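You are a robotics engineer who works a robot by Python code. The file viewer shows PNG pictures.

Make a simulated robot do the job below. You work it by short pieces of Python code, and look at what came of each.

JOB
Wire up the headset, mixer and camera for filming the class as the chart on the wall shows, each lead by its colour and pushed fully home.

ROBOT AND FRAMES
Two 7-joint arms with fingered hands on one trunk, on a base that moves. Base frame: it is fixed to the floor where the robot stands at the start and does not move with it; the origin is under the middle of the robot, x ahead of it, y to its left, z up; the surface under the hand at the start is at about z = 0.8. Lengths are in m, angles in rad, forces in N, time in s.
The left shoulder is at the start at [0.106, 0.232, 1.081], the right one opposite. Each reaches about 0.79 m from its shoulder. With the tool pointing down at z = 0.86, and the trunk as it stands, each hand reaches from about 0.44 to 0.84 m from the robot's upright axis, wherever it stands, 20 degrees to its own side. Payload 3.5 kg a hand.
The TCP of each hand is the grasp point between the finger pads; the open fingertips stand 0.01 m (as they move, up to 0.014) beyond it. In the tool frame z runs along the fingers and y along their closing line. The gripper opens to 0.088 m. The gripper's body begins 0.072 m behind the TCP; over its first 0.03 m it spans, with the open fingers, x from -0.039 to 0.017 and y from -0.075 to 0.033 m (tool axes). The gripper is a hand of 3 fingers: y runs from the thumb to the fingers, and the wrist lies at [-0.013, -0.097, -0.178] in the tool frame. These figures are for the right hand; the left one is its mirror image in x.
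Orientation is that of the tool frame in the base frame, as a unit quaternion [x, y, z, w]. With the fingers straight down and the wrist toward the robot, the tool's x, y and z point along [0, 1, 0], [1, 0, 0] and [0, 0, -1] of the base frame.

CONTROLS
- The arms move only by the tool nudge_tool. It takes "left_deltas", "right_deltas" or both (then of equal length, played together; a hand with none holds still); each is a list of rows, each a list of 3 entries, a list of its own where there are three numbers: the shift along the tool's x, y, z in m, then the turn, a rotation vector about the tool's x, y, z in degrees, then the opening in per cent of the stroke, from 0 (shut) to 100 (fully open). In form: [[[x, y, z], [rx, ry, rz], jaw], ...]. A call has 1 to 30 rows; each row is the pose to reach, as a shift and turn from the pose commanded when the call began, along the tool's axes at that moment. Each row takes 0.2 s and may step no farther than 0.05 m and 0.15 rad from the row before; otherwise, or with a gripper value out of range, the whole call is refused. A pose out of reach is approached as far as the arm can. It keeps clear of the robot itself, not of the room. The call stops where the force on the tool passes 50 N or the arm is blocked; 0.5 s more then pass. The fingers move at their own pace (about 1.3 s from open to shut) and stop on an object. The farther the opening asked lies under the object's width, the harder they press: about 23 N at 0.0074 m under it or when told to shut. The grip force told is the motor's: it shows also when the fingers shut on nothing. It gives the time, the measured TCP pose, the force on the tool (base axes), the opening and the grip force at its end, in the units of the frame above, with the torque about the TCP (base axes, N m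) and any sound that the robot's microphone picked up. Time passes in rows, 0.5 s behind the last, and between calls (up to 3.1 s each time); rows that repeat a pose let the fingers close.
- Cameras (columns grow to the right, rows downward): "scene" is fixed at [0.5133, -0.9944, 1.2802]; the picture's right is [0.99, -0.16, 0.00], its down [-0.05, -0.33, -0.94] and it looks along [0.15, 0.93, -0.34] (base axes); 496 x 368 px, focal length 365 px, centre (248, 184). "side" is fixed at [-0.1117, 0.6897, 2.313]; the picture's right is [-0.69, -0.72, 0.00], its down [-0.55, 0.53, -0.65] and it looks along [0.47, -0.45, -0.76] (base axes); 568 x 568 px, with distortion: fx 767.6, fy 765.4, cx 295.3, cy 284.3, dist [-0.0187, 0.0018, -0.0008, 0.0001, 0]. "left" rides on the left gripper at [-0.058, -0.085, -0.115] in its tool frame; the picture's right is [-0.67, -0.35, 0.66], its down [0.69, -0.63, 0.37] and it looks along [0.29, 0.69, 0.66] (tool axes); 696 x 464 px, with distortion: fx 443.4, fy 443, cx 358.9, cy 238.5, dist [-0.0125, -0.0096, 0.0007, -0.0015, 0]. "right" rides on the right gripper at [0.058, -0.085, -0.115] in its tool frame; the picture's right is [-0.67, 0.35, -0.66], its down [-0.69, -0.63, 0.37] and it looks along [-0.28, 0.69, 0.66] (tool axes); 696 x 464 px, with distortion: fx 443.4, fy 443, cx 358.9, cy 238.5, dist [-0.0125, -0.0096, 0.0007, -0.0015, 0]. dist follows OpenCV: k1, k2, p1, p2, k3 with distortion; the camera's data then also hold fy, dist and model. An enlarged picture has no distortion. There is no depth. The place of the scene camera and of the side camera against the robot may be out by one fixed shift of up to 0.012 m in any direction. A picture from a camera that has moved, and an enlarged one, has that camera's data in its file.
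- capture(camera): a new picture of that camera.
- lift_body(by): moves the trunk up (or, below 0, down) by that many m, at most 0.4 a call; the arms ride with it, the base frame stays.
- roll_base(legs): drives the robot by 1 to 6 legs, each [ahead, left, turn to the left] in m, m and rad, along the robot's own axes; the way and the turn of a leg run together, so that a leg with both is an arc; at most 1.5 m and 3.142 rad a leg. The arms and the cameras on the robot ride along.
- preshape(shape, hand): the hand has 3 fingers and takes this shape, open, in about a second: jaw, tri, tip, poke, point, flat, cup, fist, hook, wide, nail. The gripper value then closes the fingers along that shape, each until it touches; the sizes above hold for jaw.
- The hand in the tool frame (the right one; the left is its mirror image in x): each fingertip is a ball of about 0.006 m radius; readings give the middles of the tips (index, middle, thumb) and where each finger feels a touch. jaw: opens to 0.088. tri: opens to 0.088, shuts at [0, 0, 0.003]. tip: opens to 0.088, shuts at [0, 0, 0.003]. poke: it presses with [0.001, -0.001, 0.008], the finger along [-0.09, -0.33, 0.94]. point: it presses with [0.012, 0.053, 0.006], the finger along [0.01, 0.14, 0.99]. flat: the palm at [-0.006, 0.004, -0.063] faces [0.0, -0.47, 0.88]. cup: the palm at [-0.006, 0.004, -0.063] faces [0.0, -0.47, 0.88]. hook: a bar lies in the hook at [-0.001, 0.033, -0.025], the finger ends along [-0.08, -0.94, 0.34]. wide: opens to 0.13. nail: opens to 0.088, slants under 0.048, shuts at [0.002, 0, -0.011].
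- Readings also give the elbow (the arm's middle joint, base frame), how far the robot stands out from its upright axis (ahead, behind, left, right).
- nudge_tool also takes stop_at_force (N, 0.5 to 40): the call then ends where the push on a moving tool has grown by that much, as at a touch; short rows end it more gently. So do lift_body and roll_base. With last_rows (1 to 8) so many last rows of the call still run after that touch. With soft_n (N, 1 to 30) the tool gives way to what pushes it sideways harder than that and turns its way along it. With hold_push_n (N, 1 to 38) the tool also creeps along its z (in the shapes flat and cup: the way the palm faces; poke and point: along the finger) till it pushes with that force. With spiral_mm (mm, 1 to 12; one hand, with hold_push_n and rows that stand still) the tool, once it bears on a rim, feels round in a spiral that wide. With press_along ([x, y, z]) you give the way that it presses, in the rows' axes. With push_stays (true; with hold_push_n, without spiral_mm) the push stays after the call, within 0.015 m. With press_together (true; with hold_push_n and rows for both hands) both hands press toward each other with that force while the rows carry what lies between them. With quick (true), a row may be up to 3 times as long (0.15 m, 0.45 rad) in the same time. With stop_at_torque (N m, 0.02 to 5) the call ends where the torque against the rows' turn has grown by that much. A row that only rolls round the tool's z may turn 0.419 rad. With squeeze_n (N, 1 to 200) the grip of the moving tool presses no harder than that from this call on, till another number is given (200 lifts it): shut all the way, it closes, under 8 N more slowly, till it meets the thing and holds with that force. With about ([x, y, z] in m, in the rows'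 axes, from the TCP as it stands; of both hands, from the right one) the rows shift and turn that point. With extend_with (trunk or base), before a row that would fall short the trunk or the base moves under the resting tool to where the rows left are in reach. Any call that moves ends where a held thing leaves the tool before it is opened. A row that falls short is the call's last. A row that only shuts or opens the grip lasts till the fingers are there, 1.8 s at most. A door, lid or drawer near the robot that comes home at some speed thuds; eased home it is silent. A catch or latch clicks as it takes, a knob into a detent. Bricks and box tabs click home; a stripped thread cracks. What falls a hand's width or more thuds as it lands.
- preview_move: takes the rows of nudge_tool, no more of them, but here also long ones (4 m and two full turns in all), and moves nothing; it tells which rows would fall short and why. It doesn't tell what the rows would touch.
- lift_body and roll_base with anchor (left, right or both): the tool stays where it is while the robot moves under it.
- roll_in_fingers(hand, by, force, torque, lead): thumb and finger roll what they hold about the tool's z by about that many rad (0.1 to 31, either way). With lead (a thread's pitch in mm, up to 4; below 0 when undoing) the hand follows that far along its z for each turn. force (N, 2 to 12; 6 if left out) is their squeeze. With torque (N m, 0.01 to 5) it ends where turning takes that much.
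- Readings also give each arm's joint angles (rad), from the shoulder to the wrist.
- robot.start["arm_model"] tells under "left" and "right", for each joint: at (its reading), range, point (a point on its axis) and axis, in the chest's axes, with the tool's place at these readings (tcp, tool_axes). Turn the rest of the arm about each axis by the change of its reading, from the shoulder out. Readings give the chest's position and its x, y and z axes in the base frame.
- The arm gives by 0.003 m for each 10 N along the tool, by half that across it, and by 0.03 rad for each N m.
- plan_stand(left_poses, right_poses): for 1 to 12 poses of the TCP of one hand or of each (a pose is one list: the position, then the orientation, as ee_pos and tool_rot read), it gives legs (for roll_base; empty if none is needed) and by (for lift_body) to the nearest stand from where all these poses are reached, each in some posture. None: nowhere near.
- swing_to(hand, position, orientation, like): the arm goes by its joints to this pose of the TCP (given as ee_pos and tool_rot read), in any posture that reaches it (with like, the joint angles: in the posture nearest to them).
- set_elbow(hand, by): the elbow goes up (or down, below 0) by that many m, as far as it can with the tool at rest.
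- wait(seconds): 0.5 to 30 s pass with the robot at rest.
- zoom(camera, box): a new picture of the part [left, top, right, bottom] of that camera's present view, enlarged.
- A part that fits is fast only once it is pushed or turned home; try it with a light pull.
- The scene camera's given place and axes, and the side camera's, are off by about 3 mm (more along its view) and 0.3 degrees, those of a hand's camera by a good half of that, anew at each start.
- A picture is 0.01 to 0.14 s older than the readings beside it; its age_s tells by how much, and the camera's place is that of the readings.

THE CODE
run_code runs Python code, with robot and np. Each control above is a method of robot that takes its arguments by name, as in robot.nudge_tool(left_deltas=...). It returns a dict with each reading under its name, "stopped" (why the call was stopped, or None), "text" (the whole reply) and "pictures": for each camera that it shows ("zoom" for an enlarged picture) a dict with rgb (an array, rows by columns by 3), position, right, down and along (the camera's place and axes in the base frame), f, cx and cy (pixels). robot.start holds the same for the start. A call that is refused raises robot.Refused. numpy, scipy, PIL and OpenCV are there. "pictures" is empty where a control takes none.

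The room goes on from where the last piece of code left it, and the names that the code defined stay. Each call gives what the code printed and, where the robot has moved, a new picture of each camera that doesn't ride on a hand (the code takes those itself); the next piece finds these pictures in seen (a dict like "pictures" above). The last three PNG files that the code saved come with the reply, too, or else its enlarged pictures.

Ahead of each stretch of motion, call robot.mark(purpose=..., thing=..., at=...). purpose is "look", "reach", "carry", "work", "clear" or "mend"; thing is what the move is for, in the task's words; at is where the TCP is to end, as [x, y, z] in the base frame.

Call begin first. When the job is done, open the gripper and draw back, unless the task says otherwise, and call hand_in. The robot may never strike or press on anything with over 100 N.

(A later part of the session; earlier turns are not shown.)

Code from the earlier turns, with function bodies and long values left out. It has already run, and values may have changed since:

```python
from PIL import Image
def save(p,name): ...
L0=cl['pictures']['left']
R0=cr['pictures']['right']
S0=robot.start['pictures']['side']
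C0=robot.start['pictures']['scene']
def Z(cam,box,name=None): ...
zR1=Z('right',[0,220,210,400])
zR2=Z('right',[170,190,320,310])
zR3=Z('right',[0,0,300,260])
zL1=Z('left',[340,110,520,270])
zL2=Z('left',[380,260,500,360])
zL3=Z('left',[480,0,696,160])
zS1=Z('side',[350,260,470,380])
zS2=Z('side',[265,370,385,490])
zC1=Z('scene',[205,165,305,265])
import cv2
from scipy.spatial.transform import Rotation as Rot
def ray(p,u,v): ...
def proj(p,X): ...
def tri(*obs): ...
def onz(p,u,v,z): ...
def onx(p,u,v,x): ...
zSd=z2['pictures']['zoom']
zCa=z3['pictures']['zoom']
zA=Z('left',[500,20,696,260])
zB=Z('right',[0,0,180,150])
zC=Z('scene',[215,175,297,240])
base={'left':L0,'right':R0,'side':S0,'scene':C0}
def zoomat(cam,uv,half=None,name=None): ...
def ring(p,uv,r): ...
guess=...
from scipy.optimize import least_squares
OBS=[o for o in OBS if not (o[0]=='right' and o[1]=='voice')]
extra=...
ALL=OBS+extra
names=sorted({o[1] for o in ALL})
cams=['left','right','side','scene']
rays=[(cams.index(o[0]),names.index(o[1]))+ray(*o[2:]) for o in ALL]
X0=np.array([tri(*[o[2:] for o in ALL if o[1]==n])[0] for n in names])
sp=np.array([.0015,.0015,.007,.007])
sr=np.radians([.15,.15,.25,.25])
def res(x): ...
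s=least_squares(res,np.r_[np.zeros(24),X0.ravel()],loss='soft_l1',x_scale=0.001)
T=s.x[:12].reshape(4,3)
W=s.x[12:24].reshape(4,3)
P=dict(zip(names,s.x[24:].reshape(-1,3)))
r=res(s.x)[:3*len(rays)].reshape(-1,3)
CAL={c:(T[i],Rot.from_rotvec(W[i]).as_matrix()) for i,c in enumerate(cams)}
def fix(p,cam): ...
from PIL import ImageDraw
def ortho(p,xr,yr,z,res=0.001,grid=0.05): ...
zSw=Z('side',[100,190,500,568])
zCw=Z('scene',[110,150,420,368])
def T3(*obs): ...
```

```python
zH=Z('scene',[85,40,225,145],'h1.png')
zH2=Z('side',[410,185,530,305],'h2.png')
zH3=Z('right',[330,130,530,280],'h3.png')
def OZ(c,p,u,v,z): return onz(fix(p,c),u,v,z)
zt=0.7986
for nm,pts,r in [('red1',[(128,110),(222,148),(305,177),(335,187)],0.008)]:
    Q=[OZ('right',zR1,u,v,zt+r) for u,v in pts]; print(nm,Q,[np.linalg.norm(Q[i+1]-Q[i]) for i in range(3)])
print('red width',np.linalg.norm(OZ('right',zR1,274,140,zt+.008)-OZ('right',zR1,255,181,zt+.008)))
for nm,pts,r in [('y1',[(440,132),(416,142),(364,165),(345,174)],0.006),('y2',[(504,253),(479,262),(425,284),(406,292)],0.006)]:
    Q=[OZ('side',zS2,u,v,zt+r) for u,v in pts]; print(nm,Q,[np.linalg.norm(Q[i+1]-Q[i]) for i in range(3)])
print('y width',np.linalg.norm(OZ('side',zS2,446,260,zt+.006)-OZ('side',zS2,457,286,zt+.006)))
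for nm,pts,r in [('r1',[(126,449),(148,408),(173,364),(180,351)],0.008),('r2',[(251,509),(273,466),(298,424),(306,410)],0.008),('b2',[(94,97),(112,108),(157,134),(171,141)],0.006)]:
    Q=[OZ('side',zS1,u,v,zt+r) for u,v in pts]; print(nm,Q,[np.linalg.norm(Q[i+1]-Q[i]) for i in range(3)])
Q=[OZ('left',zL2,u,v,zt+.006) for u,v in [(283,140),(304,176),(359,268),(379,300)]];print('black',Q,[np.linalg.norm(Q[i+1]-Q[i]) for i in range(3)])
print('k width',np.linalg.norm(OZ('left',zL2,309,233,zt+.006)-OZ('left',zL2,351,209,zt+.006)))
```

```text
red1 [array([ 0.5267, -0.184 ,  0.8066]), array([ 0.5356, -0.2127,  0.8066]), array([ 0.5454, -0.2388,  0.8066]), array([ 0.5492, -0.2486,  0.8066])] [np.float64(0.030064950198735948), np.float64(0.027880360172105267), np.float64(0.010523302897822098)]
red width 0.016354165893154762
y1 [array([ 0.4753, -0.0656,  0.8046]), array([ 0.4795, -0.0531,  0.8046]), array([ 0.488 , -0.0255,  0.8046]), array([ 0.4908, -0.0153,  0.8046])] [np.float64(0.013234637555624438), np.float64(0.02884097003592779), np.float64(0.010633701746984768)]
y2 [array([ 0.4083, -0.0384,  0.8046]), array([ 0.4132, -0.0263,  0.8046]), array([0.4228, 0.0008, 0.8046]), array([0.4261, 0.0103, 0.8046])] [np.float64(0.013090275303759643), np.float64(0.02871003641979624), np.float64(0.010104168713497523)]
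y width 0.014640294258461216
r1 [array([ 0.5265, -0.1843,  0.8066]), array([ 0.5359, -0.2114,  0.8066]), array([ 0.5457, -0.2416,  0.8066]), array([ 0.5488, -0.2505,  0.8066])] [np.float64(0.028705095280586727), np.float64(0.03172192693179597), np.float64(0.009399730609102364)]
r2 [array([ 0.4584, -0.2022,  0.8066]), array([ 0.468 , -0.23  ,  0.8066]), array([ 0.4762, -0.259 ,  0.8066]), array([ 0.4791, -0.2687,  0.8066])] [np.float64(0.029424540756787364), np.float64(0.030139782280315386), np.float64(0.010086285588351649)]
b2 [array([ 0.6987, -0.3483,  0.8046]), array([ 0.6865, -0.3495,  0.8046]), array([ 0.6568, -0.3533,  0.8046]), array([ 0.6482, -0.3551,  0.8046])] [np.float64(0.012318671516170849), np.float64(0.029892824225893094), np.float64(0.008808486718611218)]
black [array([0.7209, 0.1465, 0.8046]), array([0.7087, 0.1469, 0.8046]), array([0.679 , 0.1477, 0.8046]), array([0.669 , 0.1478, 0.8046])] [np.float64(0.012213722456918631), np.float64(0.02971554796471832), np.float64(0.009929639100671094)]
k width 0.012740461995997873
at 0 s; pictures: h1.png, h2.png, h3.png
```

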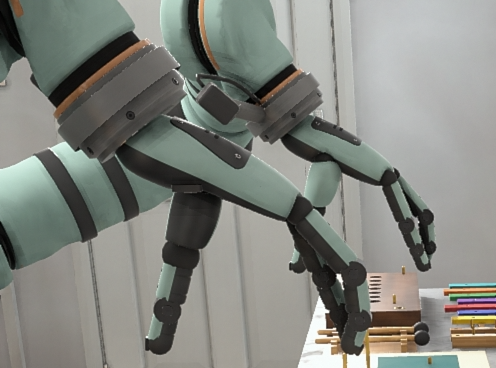

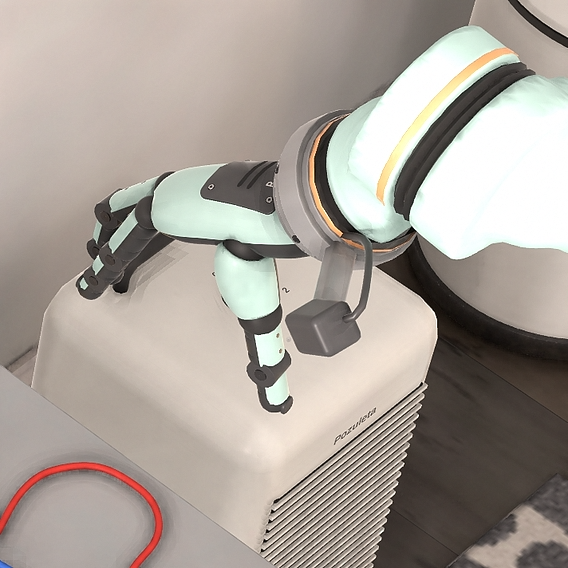

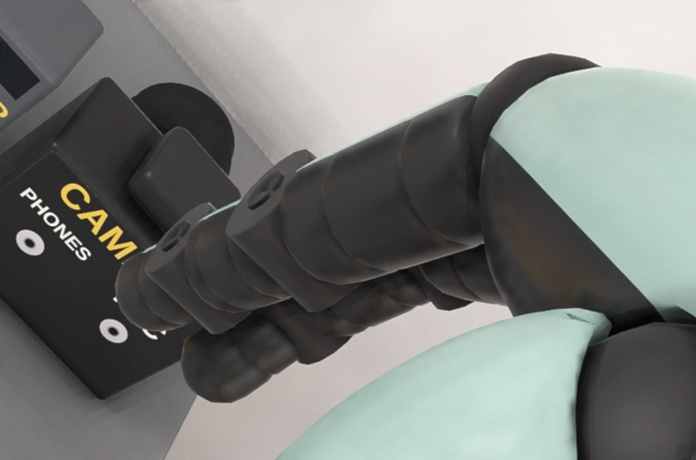

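```python
from scipy.interpolate import PchipInterpolator, CubicSpline
from scipy.spatial.transform import Slerp, RotationSpline
ST=dict(robot.start); JAW={'left':100.,'right':100.}; LOG=[]
ZT=0.7986; NY=np.radians(-1.46); NIN=np.array([np.cos(NY),np.sin(NY),0]); UP=np.array([0,0,1.])
def upd(r):
    global ST
    ST={**ST,**{k:v for k,v in r.items() if k!='pictures'}}; LOG.append(r); return r
def pose(h): return np.array(ST[h+'_ee_pos'],float),Rot.from_quat(ST[h+'_tool_rot'])
def ori(h,phi,lean,roll=0):
    phi,lean=np.radians(phi),np.radians(lean)
    a=np.array([np.cos(phi),np.sin(phi),0]); z=-UP*np.cos(lean)+a*np.sin(lean); f=a*np.cos(lean)+UP*np.sin(lean)
    x=f if h=='left' else -f
    return Rot.from_rotvec(a*np.radians(roll))*Rot.from_matrix(np.stack([x,np.cross(z,x),z],1))
def torows(h,poses):
    p0,R0_=pose(h)
    return [[[float(v) for v in R0_.inv().apply(p-p0)],[float(v) for v in np.degrees((R0_.inv()*R).as_rotvec())],float(j)] for p,R,j in poses]
def path(h,wps,v=0.035,w=0.125,n=None,ease=True):
    p0,R0_=pose(h); Ps=[p0];Rs=[R0_];Js=[JAW[h]]
    for p,R,j in wps:
        Ps.append(np.array(p,float));Rs.append(Rs[-1] if R is None else R);Js.append(Js[-1] if j is None else j)
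    c=[max(np.linalg.norm(Ps[i+1]-Ps[i])/v,(Rs[i].inv()*Rs[i+1]).magnitude()/w,0.3) for i in range(len(Ps)-1)]
    t=np.r_[0,np.cumsum(c)]; fp=PchipInterpolator(t,np.array(Ps)); fr=Slerp(t,Rot.concatenate(Rs))
    N=n or int(np.ceil(t[-1]))+(1 if ease else 0)
    while True:
        u=np.arange(N+1)/N
        if ease and N>2:
            sp_=np.minimum(1,np.minimum((np.arange(N)+1)/2.0,(N-np.arange(N))/2.5)); u=np.r_[0,np.cumsum(sp_)]/sp_.sum()
        tt=np.clip(u*t[-1],0,t[-1]); pp=fp(tt); rr=fr(tt)
        if np.linalg.norm(np.diff(pp,axis=0),axis=1).max()<0.048 and (rr[:-1].inv()*rr[1:]).magnitude().max()<0.146: break
        N+=1
    return [(pp[i],rr[i],np.interp(tt[i],t,Js)) for i in range(1,N+1)]
def show(r,h):
    print(h,'t',r['time_s'],'stop',r['stopped'],'pos',r[h+'_ee_pos'],'F',r[h+'_force'],'T',r[h+'_torque'],'gap',r[h+'_finger_gap'],'grip',r[h+'_grasp_force'])
    known=set(robot.start.keys())
    ex={k:v for k,v in r.items() if k not in known}
    if ex: print('  ',ex)
def run(h,poses,**kw):
    r=upd(robot.nudge_tool(**{h+'_deltas':torows(h,poses)},**kw)); JAW[h]=poses[-1][2]; show(r,h); return r
def prev(h,poses):
    r=robot.preview_move(**{h+'_deltas':torows(h,poses)}); print(r['text']); return r
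# hand camera corrections in the tool frame
CT={}
for h in('left','right'):
    p0,R0_=pose(h); t,R=CAL[h]; Rm=R0_.as_matrix(); CT[h]=(Rm.T@t,Rm.T@R@Rm)
def hfix(p,h):
    Rm=pose(h)[1].as_matrix(); t,R=CT[h]; q=dict(p); q['position']=p['position']+Rm@t
    for k in('right','down','along'): q[k]=Rm@R@Rm.T@p[k]
    return q
def cap(cam,name=None):
    p=robot.capture(camera=cam)['pictures'][cam]; base[cam]=p
    if name: save(p,name)
    return hfix(p,cam) if cam in CT else fix(p,cam)
def zx(cam,X,half=None,name=None):
    p=cap(cam); z=zoomat(cam,proj(p,X),half,name)
    return hfix(z,cam) if cam in CT else fix(z,cam)
LEAN=12
Rk=ori('left',-1.5,LEAN)
prev('left',[(np.array([0.688,0.147,0.86]),Rk,32),(np.array([0.688,0.147,0.808]),Rk,32),(np.array([0.78,0.125,0.842]),Rk,32),(np.array([0.78,0.0,0.842]),Rk,32),(np.array([0.775,-0.066,0.842]),Rk,32),(np.array([0.54,-0.23,0.9]),ori('left',108,LEAN),32),(np.array([0.54,-0.23,0.808]),ori('left',108,LEAN),32),(np.array([0.475,-0.25,0.808]),ori('left',108,LEAN),32)])
Rr=ori('right',-1.5,LEAN)
prev('right',[(np.array([0.665,-0.35,0.86]),Rr,32),(np.array([0.665,-0.35,0.808]),Rr,32),(np.array([0.773,-0.112,0.842]),Rr,32),(np.array([0.77,-0.279,0.842]),Rr,32),(np.array([0.767,-0.408,0.842]),Rr,32),(np.array([0.485,-0.035,0.9]),ori('right',-108,LEAN),32),(np.array([0.485,-0.035,0.808]),ori('right',-108,LEAN),32),(np.array([0.42,-0.01,0.808]),ori('right',-108,LEAN),32)])
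```

```text
left hand would fall short: row 3, 4, 5, 6, 7, 8 (row 3: the arm is stretched; short by 0.073 m and 0.0 rad; no clear posture reaches the last pose from here; it does with the base 0.0 m ahead and -0.1 to the left; it does with the tool turned by [-0.506, -0.157, 0.0] rad about the base axes; with extend_with the robot looks for a place from which the rows are in reach)
left fingertips at the last pose, as now bent (base frame): [[0.522, -0.238, 0.804], [0.518, -0.224, 0.806], [0.426, -0.264, 0.806]]
right hand would fall short: row 3, 4, 5, 6 (row 3: the arm is stretched; short by 0.153 m and 0.0 rad; another posture of the arm reaches the last pose; with extend_with the robot looks for a place from which the rows are in reach)
right fingertips at the last pose, as now bent (base frame): [[0.468, -0.021, 0.804], [0.464, -0.035, 0.806], [0.372, 0.005, 0.806]]
at 0 s; pictures: scene, side
```

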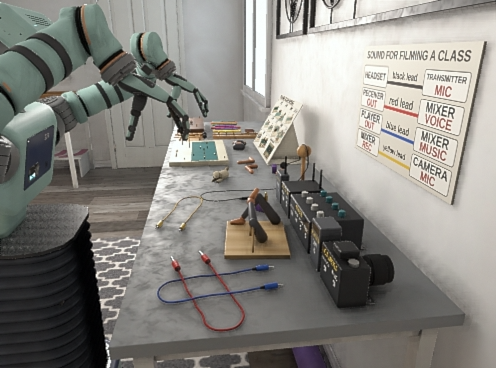

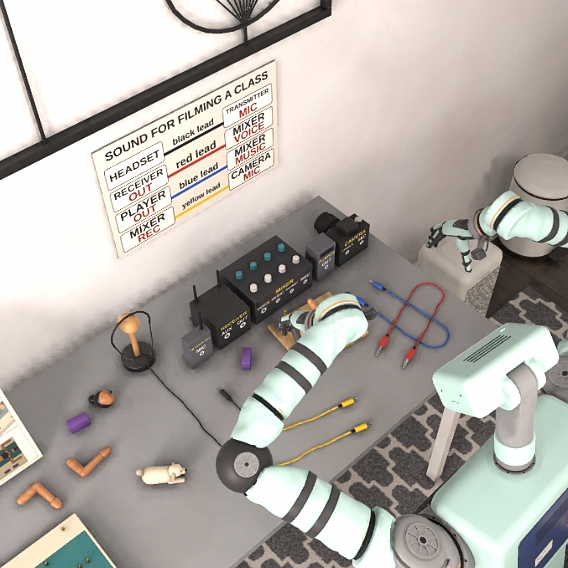

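```python
AM=robot.start['arm_model']
def chest(): return np.array(ST['chest position']),np.array(ST['chest axes']).T
def fk(h,q,ch=None):
    m=AM[h]; R=np.eye(3); t=np.zeros(3); pts=[];axs=[]
    for i in range(7):
        a=np.array(m['axis'][i]);a/=np.linalg.norm(a);p=np.array(m['point'][i])
        pts.append(R@p+t);axs.append(R@a)
        Ri=Rot.from_rotvec(a*(q[i]-m['at'][i])).as_matrix()
        t=t+R@(p-Ri@p);R=R@Ri
    c,C=ch or chest()
    return c+C@(R@np.array(m['tcp'])+t),C@R@np.array(m['tool_axes']).T,np.array(pts)@C.T+c,np.array(axs)@C.T
for h in('left','right'):
    p,R,pts,ax=fk(h,ST[h+'_joint angles']);print(p,ST[h+'_ee_pos']);print(R);print(pts)
    print('in tool',(pts[4:]-p)@R, ax[6]@R)
def q7(p,R): return [float(x) for x in np.r_[p,R.as_quat()]]
print(robot.plan_stand(left_poses=[q7([0.78,0.125,0.842],Rk),q7([0.688,0.147,0.808],Rk)])['text'])
print(robot.plan_stand(left_poses=[q7([0.78,0.0,0.842],Rk),q7([0.775,-0.066,0.842],Rk),q7([0.54,-0.23,0.808],ori('left',108,LEAN)),q7([0.475,-0.25,0.808],ori('left',108,LEAN))])['text'])
print(robot.plan_stand(right_poses=[q7([0.773,-0.112,0.842],Rr),q7([0.77,-0.279,0.842],Rr),q7([0.665,-0.35,0.808],Rr),q7([0.767,-0.408,0.842],Rr)])['text'])
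print(robot.plan_stand(right_poses=[q7([0.773,-0.205,0.842],Rr),q7([0.42,-0.01,0.808],ori('right',-108,LEAN))])['text'])
zb=Z('scene',[0,150,200,368]); zb2=Z('side',[368,330,568,568])
```

```text
[0.5104 0.0678 1.0999] [0.5154, 0.0673, 1.1037]
[[ 0.0011  1.      0.0032]
 [ 1.     -0.0011  0.0007]
 [ 0.0008  0.0032 -1.    ]]
[[0.0818 0.1726 1.0575]
 [0.1059 0.2317 1.0794]
 [0.1806 0.274  1.1073]
 [0.3648 0.3479 1.1839]
 [0.3977 0.2661 1.2219]
 [0.413  0.0804 1.2774]
 [0.4462 0.0805 1.2336]]
in tool [[ 0.1983 -0.1125 -0.1222]
 [ 0.0127 -0.0969 -0.1778]
 [ 0.0128 -0.0638 -0.1339]] [ 0.     -0.6018 -0.7986]
[ 0.456  -0.2988  1.1194] [0.4593, -0.2988, 1.1229]
[[ 0.0003  1.      0.0021]
 [ 1.     -0.0003 -0.0001]
 [-0.0002  0.0021 -1.    ]]
[[ 0.0817 -0.1734  1.0575]
 [ 0.1055 -0.2351  1.0703]
 [ 0.1289 -0.32    1.0906]
 [ 0.2037 -0.5081  1.1562]
 [ 0.2644 -0.458   1.2112]
 [ 0.3587 -0.3114  1.297 ]
 [ 0.392  -0.3114  1.2532]]
in tool [[-0.1593 -0.1914 -0.0921]
 [-0.0126 -0.0969 -0.1779]
 [-0.0127 -0.0638 -0.1339]] [0.0001 0.6018 0.7986]
legs: [[0.15, 0.0, 0.0]]
by: -0.1
legs: [[0.15, -0.075, 0.0], [0.0, 0.0, -0.262]]
by: 0.0
legs: [[0.225, -0.075, 0.0]]
by: 0.0
legs: [[0.075, -0.075, 0.0], [0.0, 0.0, 0.262]]
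by: -0.1
at 0 s; pictures: scene, side, 054_zoom.png, 055_zoom.png
```

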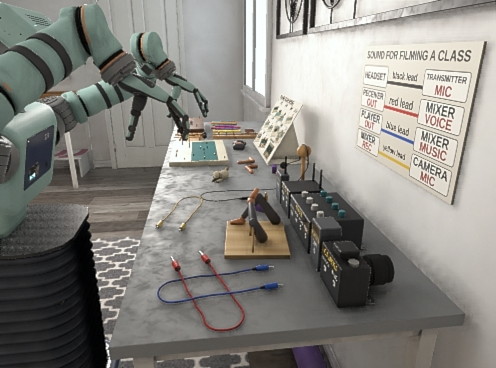

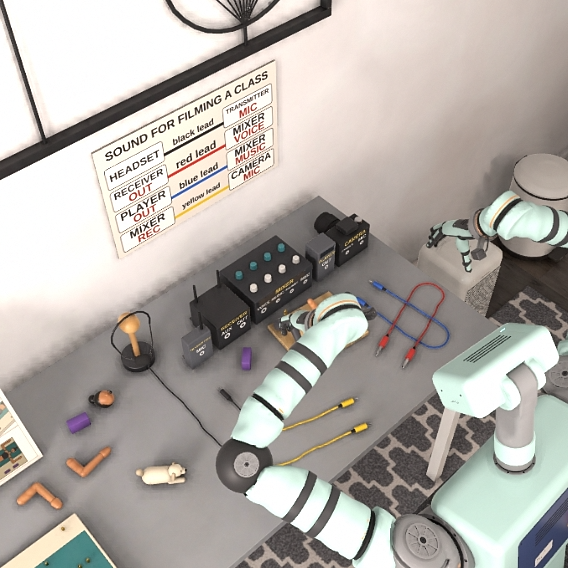

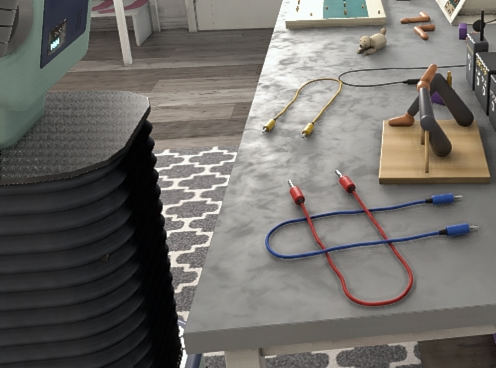

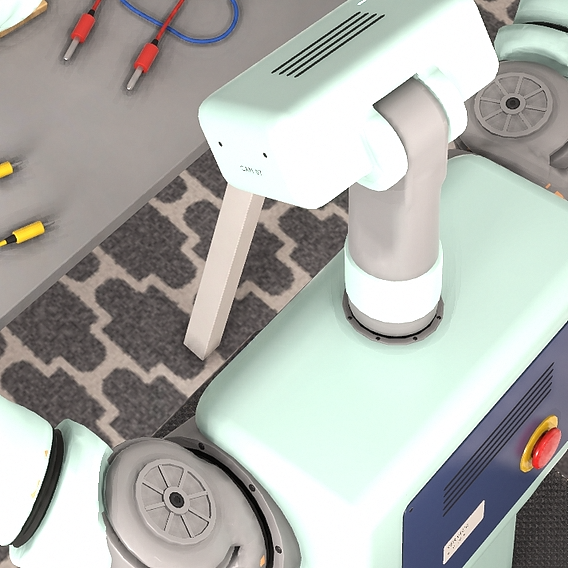

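```python
zbf=fix(zb,'scene')
for z in (0.6,0.65,0.7,0.75,0.8,0.85,0.9):
    print(z,onz(zbf,148,97,z),onz(zbf,150,112,z),onz(zbf,110,163,z),onz(zbf,0,186,z))
for uv in[(150,115),(160,200),(172,290),(180,360)]:
    o,d=ray(zbf,*uv); print(uv,[ (o+d*(y-o[1])/d[1]) for y in (0.1,0,-0.1)])
print('leg',onz(fix(zb2,'side'),203,360,0.0),onz(fix(zb2,'side'),184,346,0.0))
print(robot.plan_stand(left_poses=[q7([0.78,0.125,0.842],Rk)])['text'])
for hh,pp,RR in [('left',[0.78,0.125,0.842],Rk),('left',[0.775,-0.066,0.842],Rk),('right',[0.773,-0.112,0.842],Rr),('right',[0.767,-0.408,0.842],Rr)]:
    prev(hh,[(np.array(pp),RR,32)])
    w=np.array(pp)+RR.apply([0.013 if hh=='left' else -0.013,-0.097,-0.178]); print('wrist',w,np.linalg.norm(w-fk(hh,ST[hh+'_joint angles'])[2][1]))
```

```text
0.6 [0.0339 0.6444 0.6   ] [0.0632 0.5424 0.6   ] [0.0421 0.2808 0.6   ] [-0.1502  0.2167  0.6   ]
0.65 [0.07   0.5231 0.65  ] [0.0971 0.4287 0.65  ] [0.0775 0.1865 0.65  ] [-0.1005  0.1271  0.65  ]
0.7 [0.106  0.4018 0.7   ] [0.1309 0.3149 0.7   ] [0.1129 0.0922 0.7   ] [-0.0509  0.0375  0.7   ]
0.75 [0.1421 0.2806 0.75  ] [0.1648 0.2012 0.75  ] [ 0.1484 -0.0022  0.75  ] [-0.0012 -0.052   0.75  ]
0.8 [0.1781 0.1593 0.8   ] [0.1987 0.0875 0.8   ] [ 0.1838 -0.0965  0.8   ] [ 0.0485 -0.1416  0.8   ]
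0.85 [0.2141 0.038  0.85  ] [ 0.2325 -0.0262  0.85  ] [ 0.2192 -0.1908  0.85  ] [ 0.0982 -0.2312  0.85  ]
0.9 [ 0.2502 -0.0832  0.9   ] [ 0.2664 -0.1399  0.9   ] [ 0.2547 -0.2851  0.9   ] [ 0.1479 -0.3208  0.9   ]
(150, 115) [array([0.1941, 0.1   , 0.7885]), array([0.224, 0.   , 0.833]), array([ 0.2538, -0.1   ,  0.8776])]
(160, 200) [array([0.1871, 0.1   , 0.6078]), array([0.2176, 0.    , 0.6688]), array([ 0.2481, -0.1   ,  0.7299])]
(172, 290) [array([0.1815, 0.1   , 0.3936]), array([0.2125, 0.    , 0.4743]), array([ 0.2435, -0.1   ,  0.555 ])]
(180, 360) [array([0.174 , 0.1   , 0.2086]), array([0.2057, 0.    , 0.3062]), array([ 0.2374, -0.1   ,  0.4039])]
leg [ 0.3982 -0.4159  0.    ] [ 0.4297 -0.4132  0.    ]
legs: [[0.15, 0.0, 0.0]]
by: -0.1
left hand would fall short: row 1 (row 1: the arm is stretched; short by 0.058 m and 0.244 rad; the last pose is in reach with the trunk moved by -0.15 m; with extend_with the robot looks for a place from which the rows are in reach)
left fingertips at the last pose, as now bent (base frame): [[0.773, 0.077, 0.839], [0.787, 0.076, 0.841], [0.78, 0.176, 0.841]]
wrist [0.7583 0.2226 1.0188] 0.6552677206278056
left hand would fall short: row 1 (row 1: the arm is stretched; short by 0.084 m and 0.349 rad; no clear posture reaches the last pose from here; it does with the base 0.1 m ahead and 0.0 to the left and the trunk moved by -0.15; with extend_with the robot looks for a place from which the rows are in reach)
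left fingertips at the last pose, as now bent (base frame): [[0.768, -0.114, 0.839], [0.782, -0.115, 0.841], [0.775, -0.015, 0.841]]
wrist [0.7533 0.0316 1.0188] 0.6803150446062509
right hand would fall short: row 1 (row 1: the arm is stretched; short by 0.053 m and 0.175 rad; the last pose is in reach with the trunk moved by -0.1 m; with extend_with the robot looks for a place from which the rows are in reach)
right fingertips at the last pose, as now bent (base frame): [[0.769, -0.063, 0.838], [0.783, -0.063, 0.84], [0.771, -0.162, 0.84]]
wrist [ 0.7462 -0.2083  1.0188] 0.6432783851814823
right hand would fall short: row 1 (row 1: the arm is stretched; short by 0.096 m and 0.349 rad; no clear posture reaches the last pose from here; it does with the base 0.1 m ahead and 0.0 to the left and the trunk moved by -0.15; with extend_with the robot looks for a place from which the rows are in reach)
right fingertips at the last pose, as now bent (base frame): [[0.763, -0.359, 0.839], [0.777, -0.359, 0.841], [0.765, -0.458, 0.841]]
wrist [ 0.7402 -0.5043  1.0188] 0.6913208543051146
at 0 s; pictures: scene, side
```

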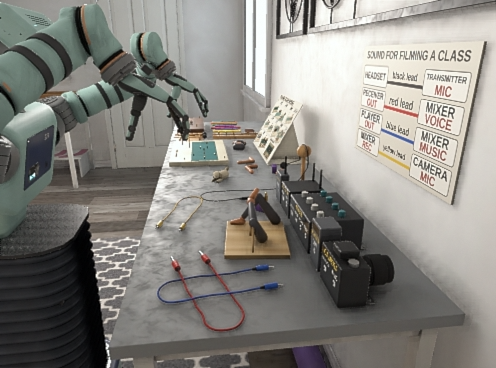

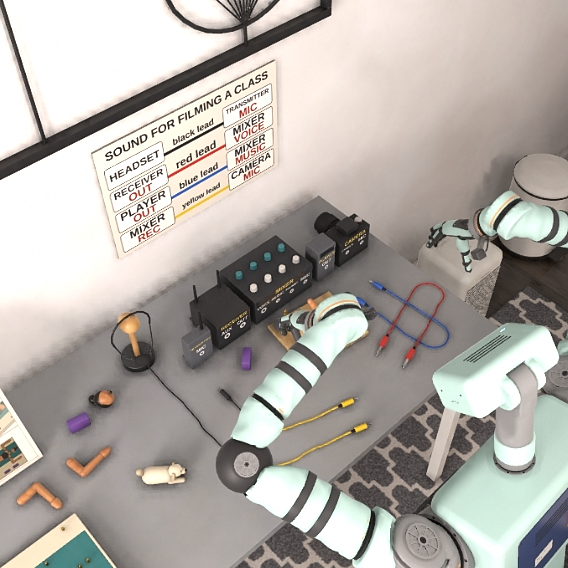

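```python
def ik(h,p,R,q0,ch,it=60,w=0.0):
    lo,hi=np.array(AM[h]['range']).T; q=np.array(q0,float); Rm=R.as_matrix()
    for k in range(it):
        pp,RR,pts,ax=fk(h,q,ch); e=np.r_[p-pp,0.3*Rot.from_matrix(Rm@RR.T).as_rotvec()]
        if np.linalg.norm(e)<2e-4: break
        J=np.vstack([np.cross(ax,pp-pts).T,0.3*ax.T])
        m=np.minimum(q-lo,hi-q); Wt=np.clip(m/0.4,0.03,1)
        dq=Wt*(J.T@np.linalg.solve((J*Wt)@J.T+1e-4*np.eye(6),e))
        dq*=min(1,0.3/np.abs(dq).max()); q=np.clip(q+dq,lo+0.01,hi-0.01)
    return q,np.linalg.norm(e),pts
def simseq(h,seq,ch,q0=None):
    lo,hi=np.array(AM[h]['range']).T
    q=np.array(q0 if q0 is not None else ST[h+'_joint angles']); p0,R0_,_,_=fk(h,q,ch); R0_=Rot.from_matrix(R0_)
    for nm,p,R in seq:
        p=np.array(p,float); sl=Slerp([0,1],Rot.concatenate([R0_,R])); worst=0
        for u in np.linspace(0,1,15)[1:]:
            q,e,pts=ik(h,p0+(p-p0)*u,sl(u),q,ch); worst=max(worst,e)
        print(f'{nm:8s} err {worst:.4f} q {q.round(2)} margin {np.minimum(q-lo,hi-q).min():.2f} elbow {pts[3].round(2)} wrist {pts[5].round(2)}')
        p0,R0_=p,R
c0,Cc=chest()
for sh in([0.13,-0.10,0],[0.13,-0.05,0]):
    ch=(c0+np.array(sh),Cc); print(sh)
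    simseq('left',[('black',[0.688,0.147,0.808],Rk),('tx',[0.78,0.125,0.842],Rk),('up',[0.65,0,0.98],ori('left',40,LEAN)),('R1',[0.54,-0.23,0.808],ori('left',108,LEAN)),('up',[0.55,0,0.9],ori('left',50,LEAN)),('rx',[0.777,0,0.842],Rk),('voice',[0.775,-0.066,0.842],Rk),('R2',[0.475,-0.25,0.808],ori('left',108,LEAN))],ch)
    simseq('right',[('B2',[0.665,-0.35,0.808],Rr),('music',[0.773,-0.112,0.842],Rr),('player',[0.77,-0.279,0.842],Rr),('Y2',[0.42,-0.01,0.808],ori('right',-108,LEAN)),('cam',[0.767,-0.408,0.842],Rr),('Y1',[0.485,-0.035,0.808],ori('right',-108,LEAN))],ch)
```

```text
[0.13, -0.1, 0]
black    err 0.0000 q [ 0.83  0.89 -0.29  1.56  2.05 -1.71 -0.67] margin 0.81 elbow [0.4  0.34 0.92] wrist [0.67 0.24 0.98]
tx       err 0.0002 q [ 1.18  0.73 -0.37  1.07  2.03 -1.81 -0.79] margin 0.83 elbow [0.48 0.27 0.96] wrist [0.76 0.22 1.02]
up       err 0.0000 q [ 1.38  0.95 -0.64  2.05  1.75 -1.8   0.88] margin 0.46 elbow [0.48 0.3  1.03] wrist [0.57 0.06 1.16]
R1       err 0.0000 q [ 1.91 -0.02 -1.55  1.44  1.98 -2.27  2.92] margin 0.08 elbow [ 0.5  -0.01  1.06] wrist [ 0.46 -0.28  0.98]
up       err 0.0000 q [ 1.29  1.02 -0.87  2.48  1.52 -1.89  1.46] margin 0.03 elbow [0.46 0.32 1.01] wrist [0.46 0.04 1.08]
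rx       err 0.0000 q [ 1.31  0.64 -0.67  1.14  1.97 -1.52 -0.66] margin 0.90 elbow [0.51 0.23 0.97] wrist [0.76 0.1  1.02]
voice    err 0.0000 q [ 1.38  0.52 -0.72  1.1   1.88 -1.46 -0.59] margin 0.92 elbow [0.52 0.19 0.98] wrist [0.75 0.03 1.02]
R2       err 0.0002 q [ 2.15 -0.15 -1.68  1.49  2.14 -2.05  2.99] margin 0.01 elbow [ 0.47 -0.06  1.11] wrist [ 0.39 -0.3   0.98]
B2       err 0.0000 q [ 0.79  1.06 -0.42  1.7   2.06 -1.48 -0.67] margin 0.80 elbow [ 0.38 -0.57  0.94] wrist [ 0.64 -0.45  0.98]
music    err 0.0000 q [ 1.37  0.46 -0.7   1.11  1.78 -1.45 -0.5 ] margin 0.86 elbow [ 0.52 -0.38  0.97] wrist [ 0.75 -0.21  1.02]
player   err 0.0002 q [ 1.2   0.77 -0.55  1.23  2.01 -1.6  -0.67] margin 0.85 elbow [ 0.48 -0.48  0.96] wrist [ 0.74 -0.38  1.02]
Y2       err 0.0002 q [ 2.58 -0.14 -1.86  1.84  2.21 -1.5   2.99] margin 0.01 elbow [ 0.41 -0.12  1.21] wrist [0.34 0.04 0.98]
cam      err 0.0002 q [ 2.02  1.   -2.51  1.06 -0.1   1.13  0.72] margin 0.06 elbow [ 0.49 -0.48  1.16] wrist [ 0.74 -0.5   1.02]
Y1       err 0.0029 q [ 2.73 -0.14 -2.11  1.84  2.19 -1.11  2.69] margin 0.23 elbow [ 0.39 -0.12  1.24] wrist [0.4  0.02 0.98]
[0.13, -0.05, 0]
black    err 0.0000 q [ 0.88  0.84 -0.37  1.61  1.96 -1.66 -0.58] margin 0.90 elbow [0.42 0.37 0.91] wrist [0.67 0.24 0.98]
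tx       err 0.0002 q [ 1.21  0.67 -0.43  1.12  1.97 -1.74 -0.72] margin 0.89 elbow [0.49 0.3  0.96] wrist [0.76 0.22 1.02]
up       err 0.0000 q [ 1.47  0.81 -0.73  1.99  1.7  -1.84  0.99] margin 0.52 elbow [0.51 0.31 1.04] wrist [0.57 0.06 1.16]
R1       err 0.0000 q [ 1.9  -0.2  -1.49  1.16  1.92 -2.28  2.81] margin 0.20 elbow [ 0.47 -0.    1.05] wrist [ 0.46 -0.28  0.98]
up       err 0.0000 q [ 1.44  0.86 -1.01  2.4   1.52 -1.96  1.61] margin 0.11 elbow [0.5  0.32 1.02] wrist [0.46 0.04 1.08]
rx       err 0.0000 q [ 1.37  0.55 -0.73  1.1   1.91 -1.46 -0.62] margin 0.95 elbow [0.52 0.25 0.98] wrist [0.76 0.1  1.02]
voice    err 0.0000 q [ 1.45  0.41 -0.77  1.    1.84 -1.4  -0.58] margin 0.81 elbow [0.52 0.2  0.98] wrist [0.75 0.03 1.02]
R2       err 0.0002 q [ 1.98 -0.3  -1.52  1.2   2.08 -2.33  2.99] margin 0.01 elbow [ 0.45 -0.03  1.06] wrist [ 0.39 -0.3   0.98]
B2       err 0.0000 q [ 0.75  1.15 -0.39  1.62  2.17 -1.49 -0.81] margin 0.69 elbow [ 0.37 -0.54  0.96] wrist [ 0.64 -0.45  0.98]
music    err 0.0000 q [ 1.33  0.58 -0.69  1.18  1.86 -1.47 -0.54] margin 0.98 elbow [ 0.51 -0.36  0.97] wrist [ 0.75 -0.21  1.02]
player   err 0.0002 q [ 1.18  0.86 -0.55  1.18  2.11 -1.62 -0.77] margin 0.76 elbow [ 0.47 -0.45  0.97] wrist [ 0.74 -0.38  1.02]
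Y2       err 0.0002 q [ 2.72 -0.11 -1.95  2.04  2.13 -1.25  2.99] margin 0.01 elbow [ 0.39 -0.07  1.24] wrist [0.34 0.04 0.98]
cam      err 0.0002 q [ 1.73  1.16 -1.91  0.91 -0.69  1.32  0.85] margin 0.66 elbow [ 0.47 -0.48  1.1 ] wrist [ 0.74 -0.5   1.02]
Y1       err 0.0002 q [ 2.5   0.08 -2.03  2.03  1.97 -1.39  2.95] margin 0.05 elbow [ 0.45 -0.13  1.23] wrist [0.4  0.02 0.98]
at 0 s; pictures: none, as the robot has not moved
```

```python
robot.mark(purpose='reach',thing='black lead (headset plug)',at=[0.688,0.147,0.808])
r=upd(robot.roll_base(legs=[[0.13,-0.10,0.0]])); print(r['text'])
pp=path('left',[([0.672,0.11,0.98],ori('left',25,LEAN*0.7),50),([0.686,0.147,0.865],ori('left',-1.5,LEAN),32)])
print(len(pp)); prev('left',pp)
prev('left',[(np.array([0.688,0.147,0.86]),Rk,32),(np.array([0.688,0.147,0.808]),Rk,32),(np.array([0.78,0.125,0.842]),Rk,32),(np.array([0.78,0.0,0.842]),Rk,32),(np.array([0.775,-0.066,0.842]),Rk,32),(np.array([0.54,-0.23,0.9]),ori('left',108,LEAN),32),(np.array([0.54,-0.23,0.808]),ori('left',108,LEAN),32),(np.array([0.475,-0.25,0.808]),ori('left',108,LEAN),32)])
prev('right',[(np.array([0.665,-0.35,0.86]),Rr,32),(np.array([0.665,-0.35,0.808]),Rr,32),(np.array([0.773,-0.112,0.842]),Rr,32),(np.array([0.77,-0.279,0.842]),Rr,32),(np.array([0.767,-0.408,0.842]),Rr,32),(np.array([0.485,-0.035,0.9]),ori('right',-108,LEAN),32),(np.array([0.485,-0.035,0.808]),ori('right',-108,LEAN),32),(np.array([0.42,-0.01,0.808]),ori('right',-108,LEAN),32)])
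L1=cap('left','L1.png'); R1=cap('right','R1.png')
```

```text
time_s: 2.0
left_ee_pos: [0.6429, -0.0352, 1.1039]
left_tool_rot: [0.707, 0.707, 0.0, -0.001]
left_force: [-0.3, -1.3, 1.1]
left_torque: [0.02, -0.02, 0.03]
left_finger_gap: 0.088
left_grasp_force: 0.0
left_shape: jaw
left_fingertips: [[-0.0047, 0.0489, 0.0028], [0.009, 0.0504, 0.0028], [0.0001, -0.0497, 0.0004]]
left_joint angles: [2.009, 0.939, -1.011, 1.869, 2.124, -2.182, 2.096]
left_elbow: [0.4912, 0.2453, 1.1847]
right_ee_pos: [0.5874, -0.4005, 1.123]
right_tool_rot: [0.707, 0.707, 0.0, -0.003]
right_force: [0.1, -0.2, 0.7]
right_torque: [0.01, 0.01, -0.02]
right_finger_gap: 0.0876
right_grasp_force: 0.0
right_shape: jaw
right_fingertips: [[0.0055, 0.0486, 0.0023], [-0.0095, 0.0493, 0.0026], [0.0, -0.0501, 0.0009]]
right_joint angles: [1.525, 1.674, -0.517, 2.075, 2.293, -1.997, 1.518]
right_elbow: [0.3326, -0.6071, 1.1575]
trunk travel left (down, up): [-0.15, 0.305]
robot x, y, heading: [0.1272, -0.1027, 0.005]
stands out: [0.579, 0.248, 0.412, 0.574]
chest position: [0.1756, -0.1028, 1.0733]
chest axes: [[0.9693, 0.0016, -0.246], [-0.0015, 1.0, 0.0007], [0.246, -0.0003, 0.9693]]
14
every row is in reach
left fingertips at the last pose, as now bent (base frame): [[0.678, 0.1, 0.861], [0.692, 0.099, 0.863], [0.686, 0.199, 0.863]]
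left hand would fall short: row 8 (row 8: the arm would meet the robot's body; short by 0.032 m and 0.0 rad; another posture of the arm reaches the last pose; with extend_with the robot looks for a place from which the rows are in reach)
left fingertips at the last pose, as now bent (base frame): [[0.522, -0.237, 0.805], [0.518, -0.224, 0.807], [0.426, -0.264, 0.807]]
right hand would fall short: row 7, 8 (row 7: the arm would meet the robot's body; short by 0.07 m and 0.0 rad; another posture of the arm reaches the last pose; with extend_with the robot looks for a place from which the rows are in reach)
right fingertips at the last pose, as now bent (base frame): [[0.468, -0.022, 0.803], [0.465, -0.035, 0.805], [0.372, 0.004, 0.804]]
at 2 s; pictures: scene, side, L1.png, R1.png
```

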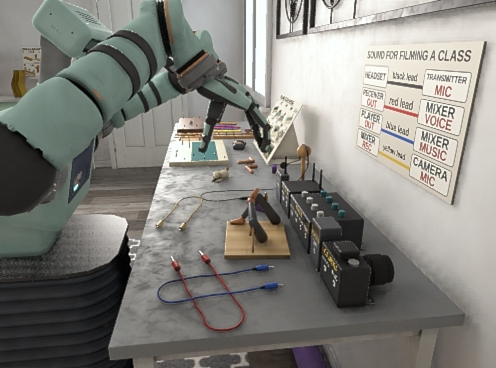

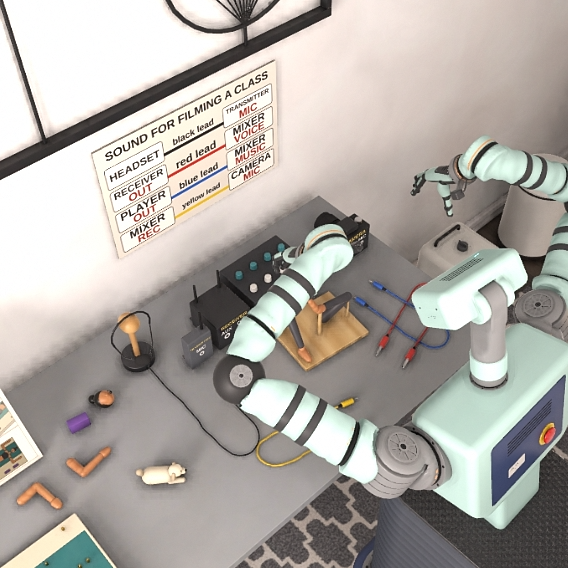

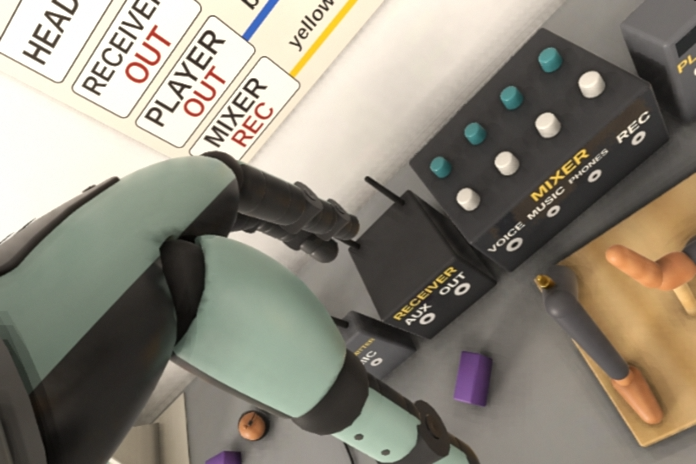

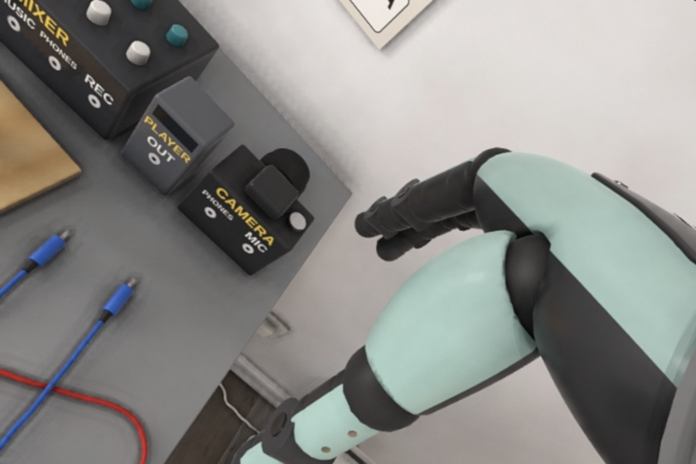

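```python
HOBS=[]
def sock(cam,n,r=45,quiet=False,name=None):
    p=cap(cam); z=zoomat(cam,proj(p,P[n]),None,name); zf=hfix(z,cam) if cam in CT else fix(z,cam)
    c,ax,dd=ring(zf,proj(zf,P[n]),r)
    o,d=ray(zf,*c); X=o+d*((P[n]-o)@NIN)/(d@NIN)
    if not quiet: print(cam,n,'on face minus map (mm)',((X-P[n])*1000).round(1),'px',round(dd,1),np.round(ax))
    if cam in CT: HOBS.append((cam,n,z,c[0],c[1],pose(cam)))
    return X
for n in('rxaux','rxout','voice','music','phones','rec'): sock('left',n,55)
for n in('phones','rec','player','camph','cammic'): sock('right',n,50)
r=run('left',pp); print(r['left_fingertips'],r['left_elbow'],r['chest position'])
L2=cap('left','L2.png')
zk=zx('left',[0.694,0.147,0.805],90,'zk.png')
```

```text
left rxaux on face minus map (mm) [0.  1.3 0. ] px 7.4 [50. 97.]
left rxout on face minus map (mm) [0.  1.2 0.2] px 7.4 [ 53. 102.]
left voice on face minus map (mm) [0.  1.  0.2] px 6.8 [ 57. 109.]
left music on face minus map (mm) [0.  0.9 0.2] px 6.7 [45. 89.]
left phones on face minus map (mm) [0.  0.9 0.3] px 6.8 [46. 94.]
left rec on face minus map (mm) [0.  1.  0.5] px 7.7 [ 46. 101.]
right phones on face minus map (mm) [0.  0.8 2.1] px 11.9 [44. 96.]
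right rec on face minus map (mm) [0.  0.5 2.1] px 9.5 [45. 92.]
right player on face minus map (mm) [0.  0.7 1.9] px 8.1 [45. 83.]
right camph on face minus map (mm) [0.  0.5 1.9] px 6.7 [43. 77.]
right cammic on face minus map (mm) [0.  0.4 1.8] px 5.7 [42. 73.]
left t 5.3 stop None pos [0.6864, 0.1475, 0.8636] F [0.3, 0.6, 1.1] T [-0.01, 0.04, -0.01] gap 0.0278 grip 0.0
   {"left joints allow a turn about the tool's z of": [3.491, -3.491]}
[[-0.0048, 0.0176, 0.0031], [0.0089, 0.0199, 0.003], [-0.0001, -0.0177, 0.0017]] [0.414, 0.3233, 0.9207] [0.1759, -0.1024, 1.073]
at 5 s; pictures: scene, side, L2.png, zk.png
```

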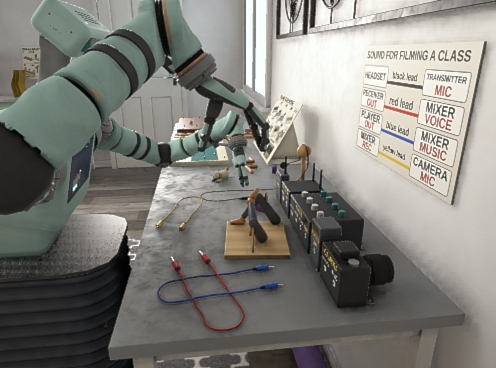

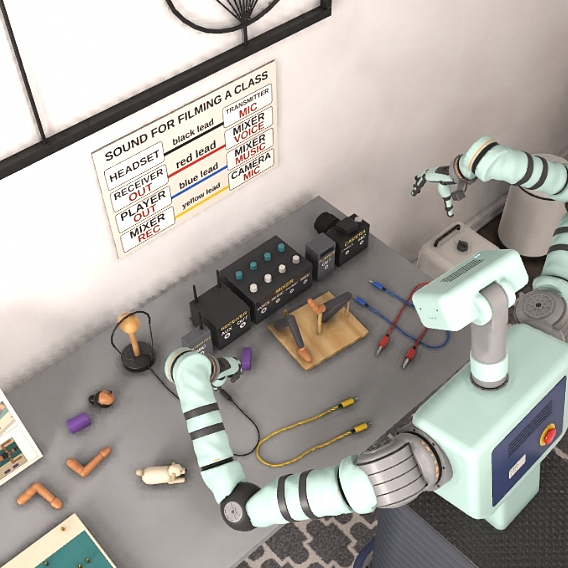

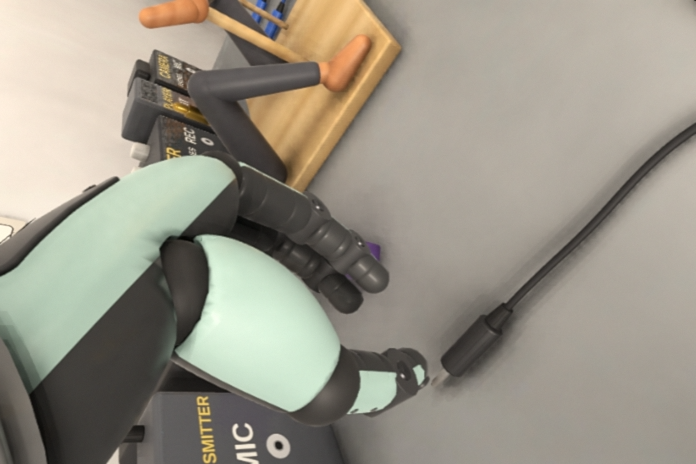

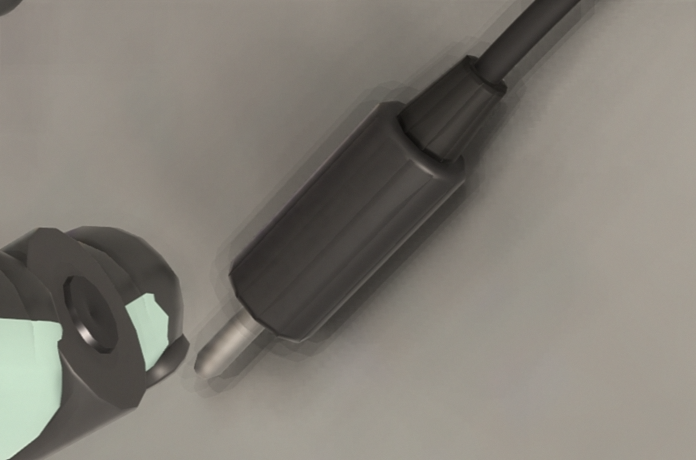

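```python
SM=dict(pin=0.014,pr=0.00175,body=0.030,r=0.006,rel=0.010); BG=dict(pin=0.030,pr=0.0032,body=0.030,r=0.008,rel=0.010)
def frame(a):
    a=a/np.linalg.norm(a); s_=np.cross(UP,a); s_/=np.linalg.norm(s_); return a,s_,np.cross(a,s_)
def drawplug(p,F,a,m,name,im=None,col=(0,255,0)):
    # F: centre of the body's front face, a: direction of the pin
    a,s_,u_=frame(a); im=im or Image.fromarray(p['rgb'].astype(np.uint8)); d=ImageDraw.Draw(im); th=np.linspace(0,2*np.pi,40)
    for x,r in[(m['pin']-0.001,m['pr']*.6),(0,m['pr']),(0,m['r']),(-m['body'],m['r']),(-m['body']-m['rel'],0.003)]:
        d.line([tuple(q) for q in proj(p,F+a*x+r*(np.outer(np.cos(th),s_)+np.outer(np.sin(th),u_)))],fill=col)
    w=np.cross(a,F-p['position']);w/=np.linalg.norm(w)
    for sg in(1,-1):
        d.line([tuple(q) for q in proj(p,np.array([F+sg*w*m['r'],F+sg*w*m['r']-a*m['body']]))],fill=col)
        d.line([tuple(q) for q in proj(p,np.array([F+sg*w*m['pr'],F+sg*w*m['pr']+a*m['pin']]))],fill=col)
    if name: im.save(name)
    return im
print(tri((zk,487,75),(fix(zL2,'left'),380,300)),tri((zk,200,371),(fix(zL2,'left'),283,140)))
tip=onz(zk,200,371,ZT+.006); bk=onz(zk,487,75,ZT+.006); a=(tip-bk)/np.linalg.norm(tip-bk)
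print(tip,bk,np.linalg.norm(tip-bk),np.degrees(np.arctan2(a[1],a[0])))
Fk=bk+a*0.040
drawplug(zk,Fk,a,SM,'fit.png')
sock('left','txmic',120,name='tx.png')
```

```text
(array([0.6687, 0.1472, 0.8056]), array([0.3814, 0.3814])) (array([0.7202, 0.146 , 0.8061]), array([0.2568, 0.2568]))
[0.7215 0.1451 0.8046] [0.6695 0.1465 0.8046] 0.0520335052889108 -1.5262458780301085
left txmic on face minus map (mm) [-0.  -1.3  0.7] px 17.5 [127. 154.]
at 5 s; pictures: fit.png, tx.png
```

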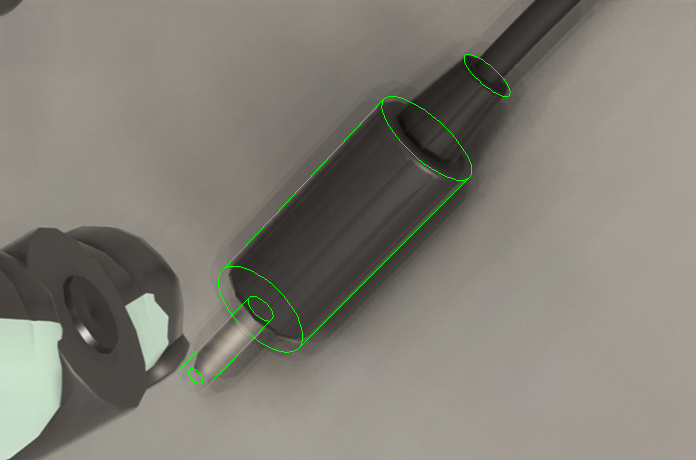

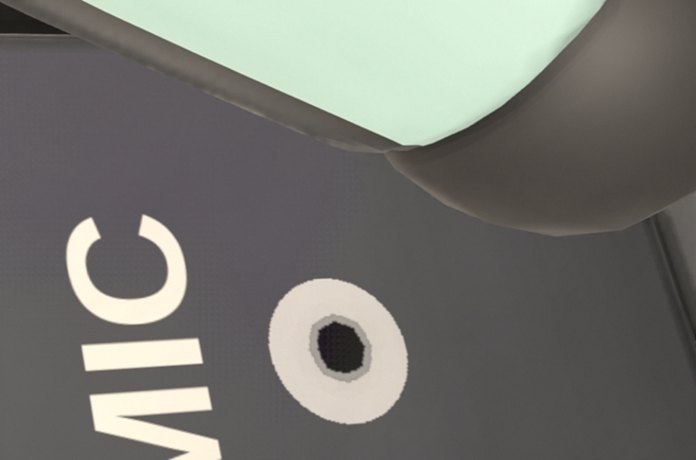

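```python
Fk=Fk+np.array([-0.0004,0.0003,0])
G=Fk-a*0.0213; G[2]=0.8135
robot.mark(purpose='reach',thing='black lead (headset plug)',at=[float(G[0]),float(G[1]),0.809])
pp=path('left',[(G,Rk,26)],v=0.015)
r=run('left',pp)
pp=[(G-UP*0.0007*(i+1),Rk,26) for i in range(12)]
r=run('left',pp,stop_at_force=2.5); print(r['text'])
L3=cap('left','L3.png'); zk2=zx('left',G-UP*0.008,110,'zk2.png')
```

```text
left t 7.3 stop None pos [0.6855, 0.1474, 0.8138] F [-0.3, -0.1, -0.2] T [-0.01, -0.02, 0.06] gap 0.0235 grip 0.0
   {"left joints allow a turn about the tool's z of": [3.491, -3.142]}
left t 9.3 stop stopped in row 8 (left hand): the force on the tool changed by as much as was asked; the commanded pose now lies on the row's line, as far along as the tool got pos [0.6882, 0.1454, 0.8119] F [-0.2, 1.0, 3.4] T [-0.04, 0.01, 0.03] gap 0.0221 grip 0.1
   {'left_touch': [[-0.0093, 0.0175, 0.0092], None, None], "left joints allow a turn about the tool's z of": [3.491, -3.142], 'stopped in row 8 (left hand)': "the force on the tool changed by as much as was asked; the commanded pose now lies on the row's line, as far along as the tool got"}
time_s: 9.3
left_ee_pos: [0.6882, 0.1454, 0.8119]
left_tool_rot: [0.995, -0.014, 0.102, 0.002]
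left_force: [-0.2, 1.0, 3.4]
left_torque: [-0.04, 0.01, 0.03]
left_finger_gap: 0.0221
left_grasp_force: 0.1
left_shape: jaw
left_fingertips: [[-0.0045, 0.0154, 0.0032], [0.009, 0.0174, 0.0029], [-0.0001, -0.0177, 0.0017]]
left_touch: [[-0.0093, 0.0175, 0.0092], -, -]
left_joint angles: [0.792, 0.75, -0.117, 1.562, 2.007, -1.929, -0.595]
left_elbow: [0.4025, 0.3115, 0.8851]
right_ee_pos: [0.5873, -0.4002, 1.1229]
right_tool_rot: [0.707, 0.707, 0.0, -0.003]
right_force: [-1.0, 0.8, -0.3]
right_torque: [-0.02, 0.03, -0.01]
right_finger_gap: 0.0876
right_grasp_force: 0.2
right_shape: jaw
right_fingertips: [[0.0055, 0.0486, 0.0023], [-0.0095, 0.0493, 0.0026], [0.0, -0.0501, 0.0009]]
right_joint angles: [1.527, 1.672, -0.518, 2.073, 2.293, -1.998, 1.518]
right_elbow: [0.3332, -0.608, 1.1559]
left joints allow a turn about the tool's z of: [3.491, -3.142]
trunk travel left (down, up): [-0.15, 0.305]
robot x, y, heading: [0.127, -0.1026, 0.005]
stands out: [0.592, 0.248, 0.485, 0.574]
chest position: [0.1744, -0.1012, 1.071]
chest axes: [[0.9693, 0.0015, -0.2459], [-0.0015, 1.0, 0.0004], [0.2459, 0.0, 0.9693]]
stopped in row 8 (left hand): the force on the tool changed by as much as was asked; the commanded pose now lies on the row's line, as far along as the tool got
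at 9 s; pictures: scene, side, L3.png, zk2.png
```

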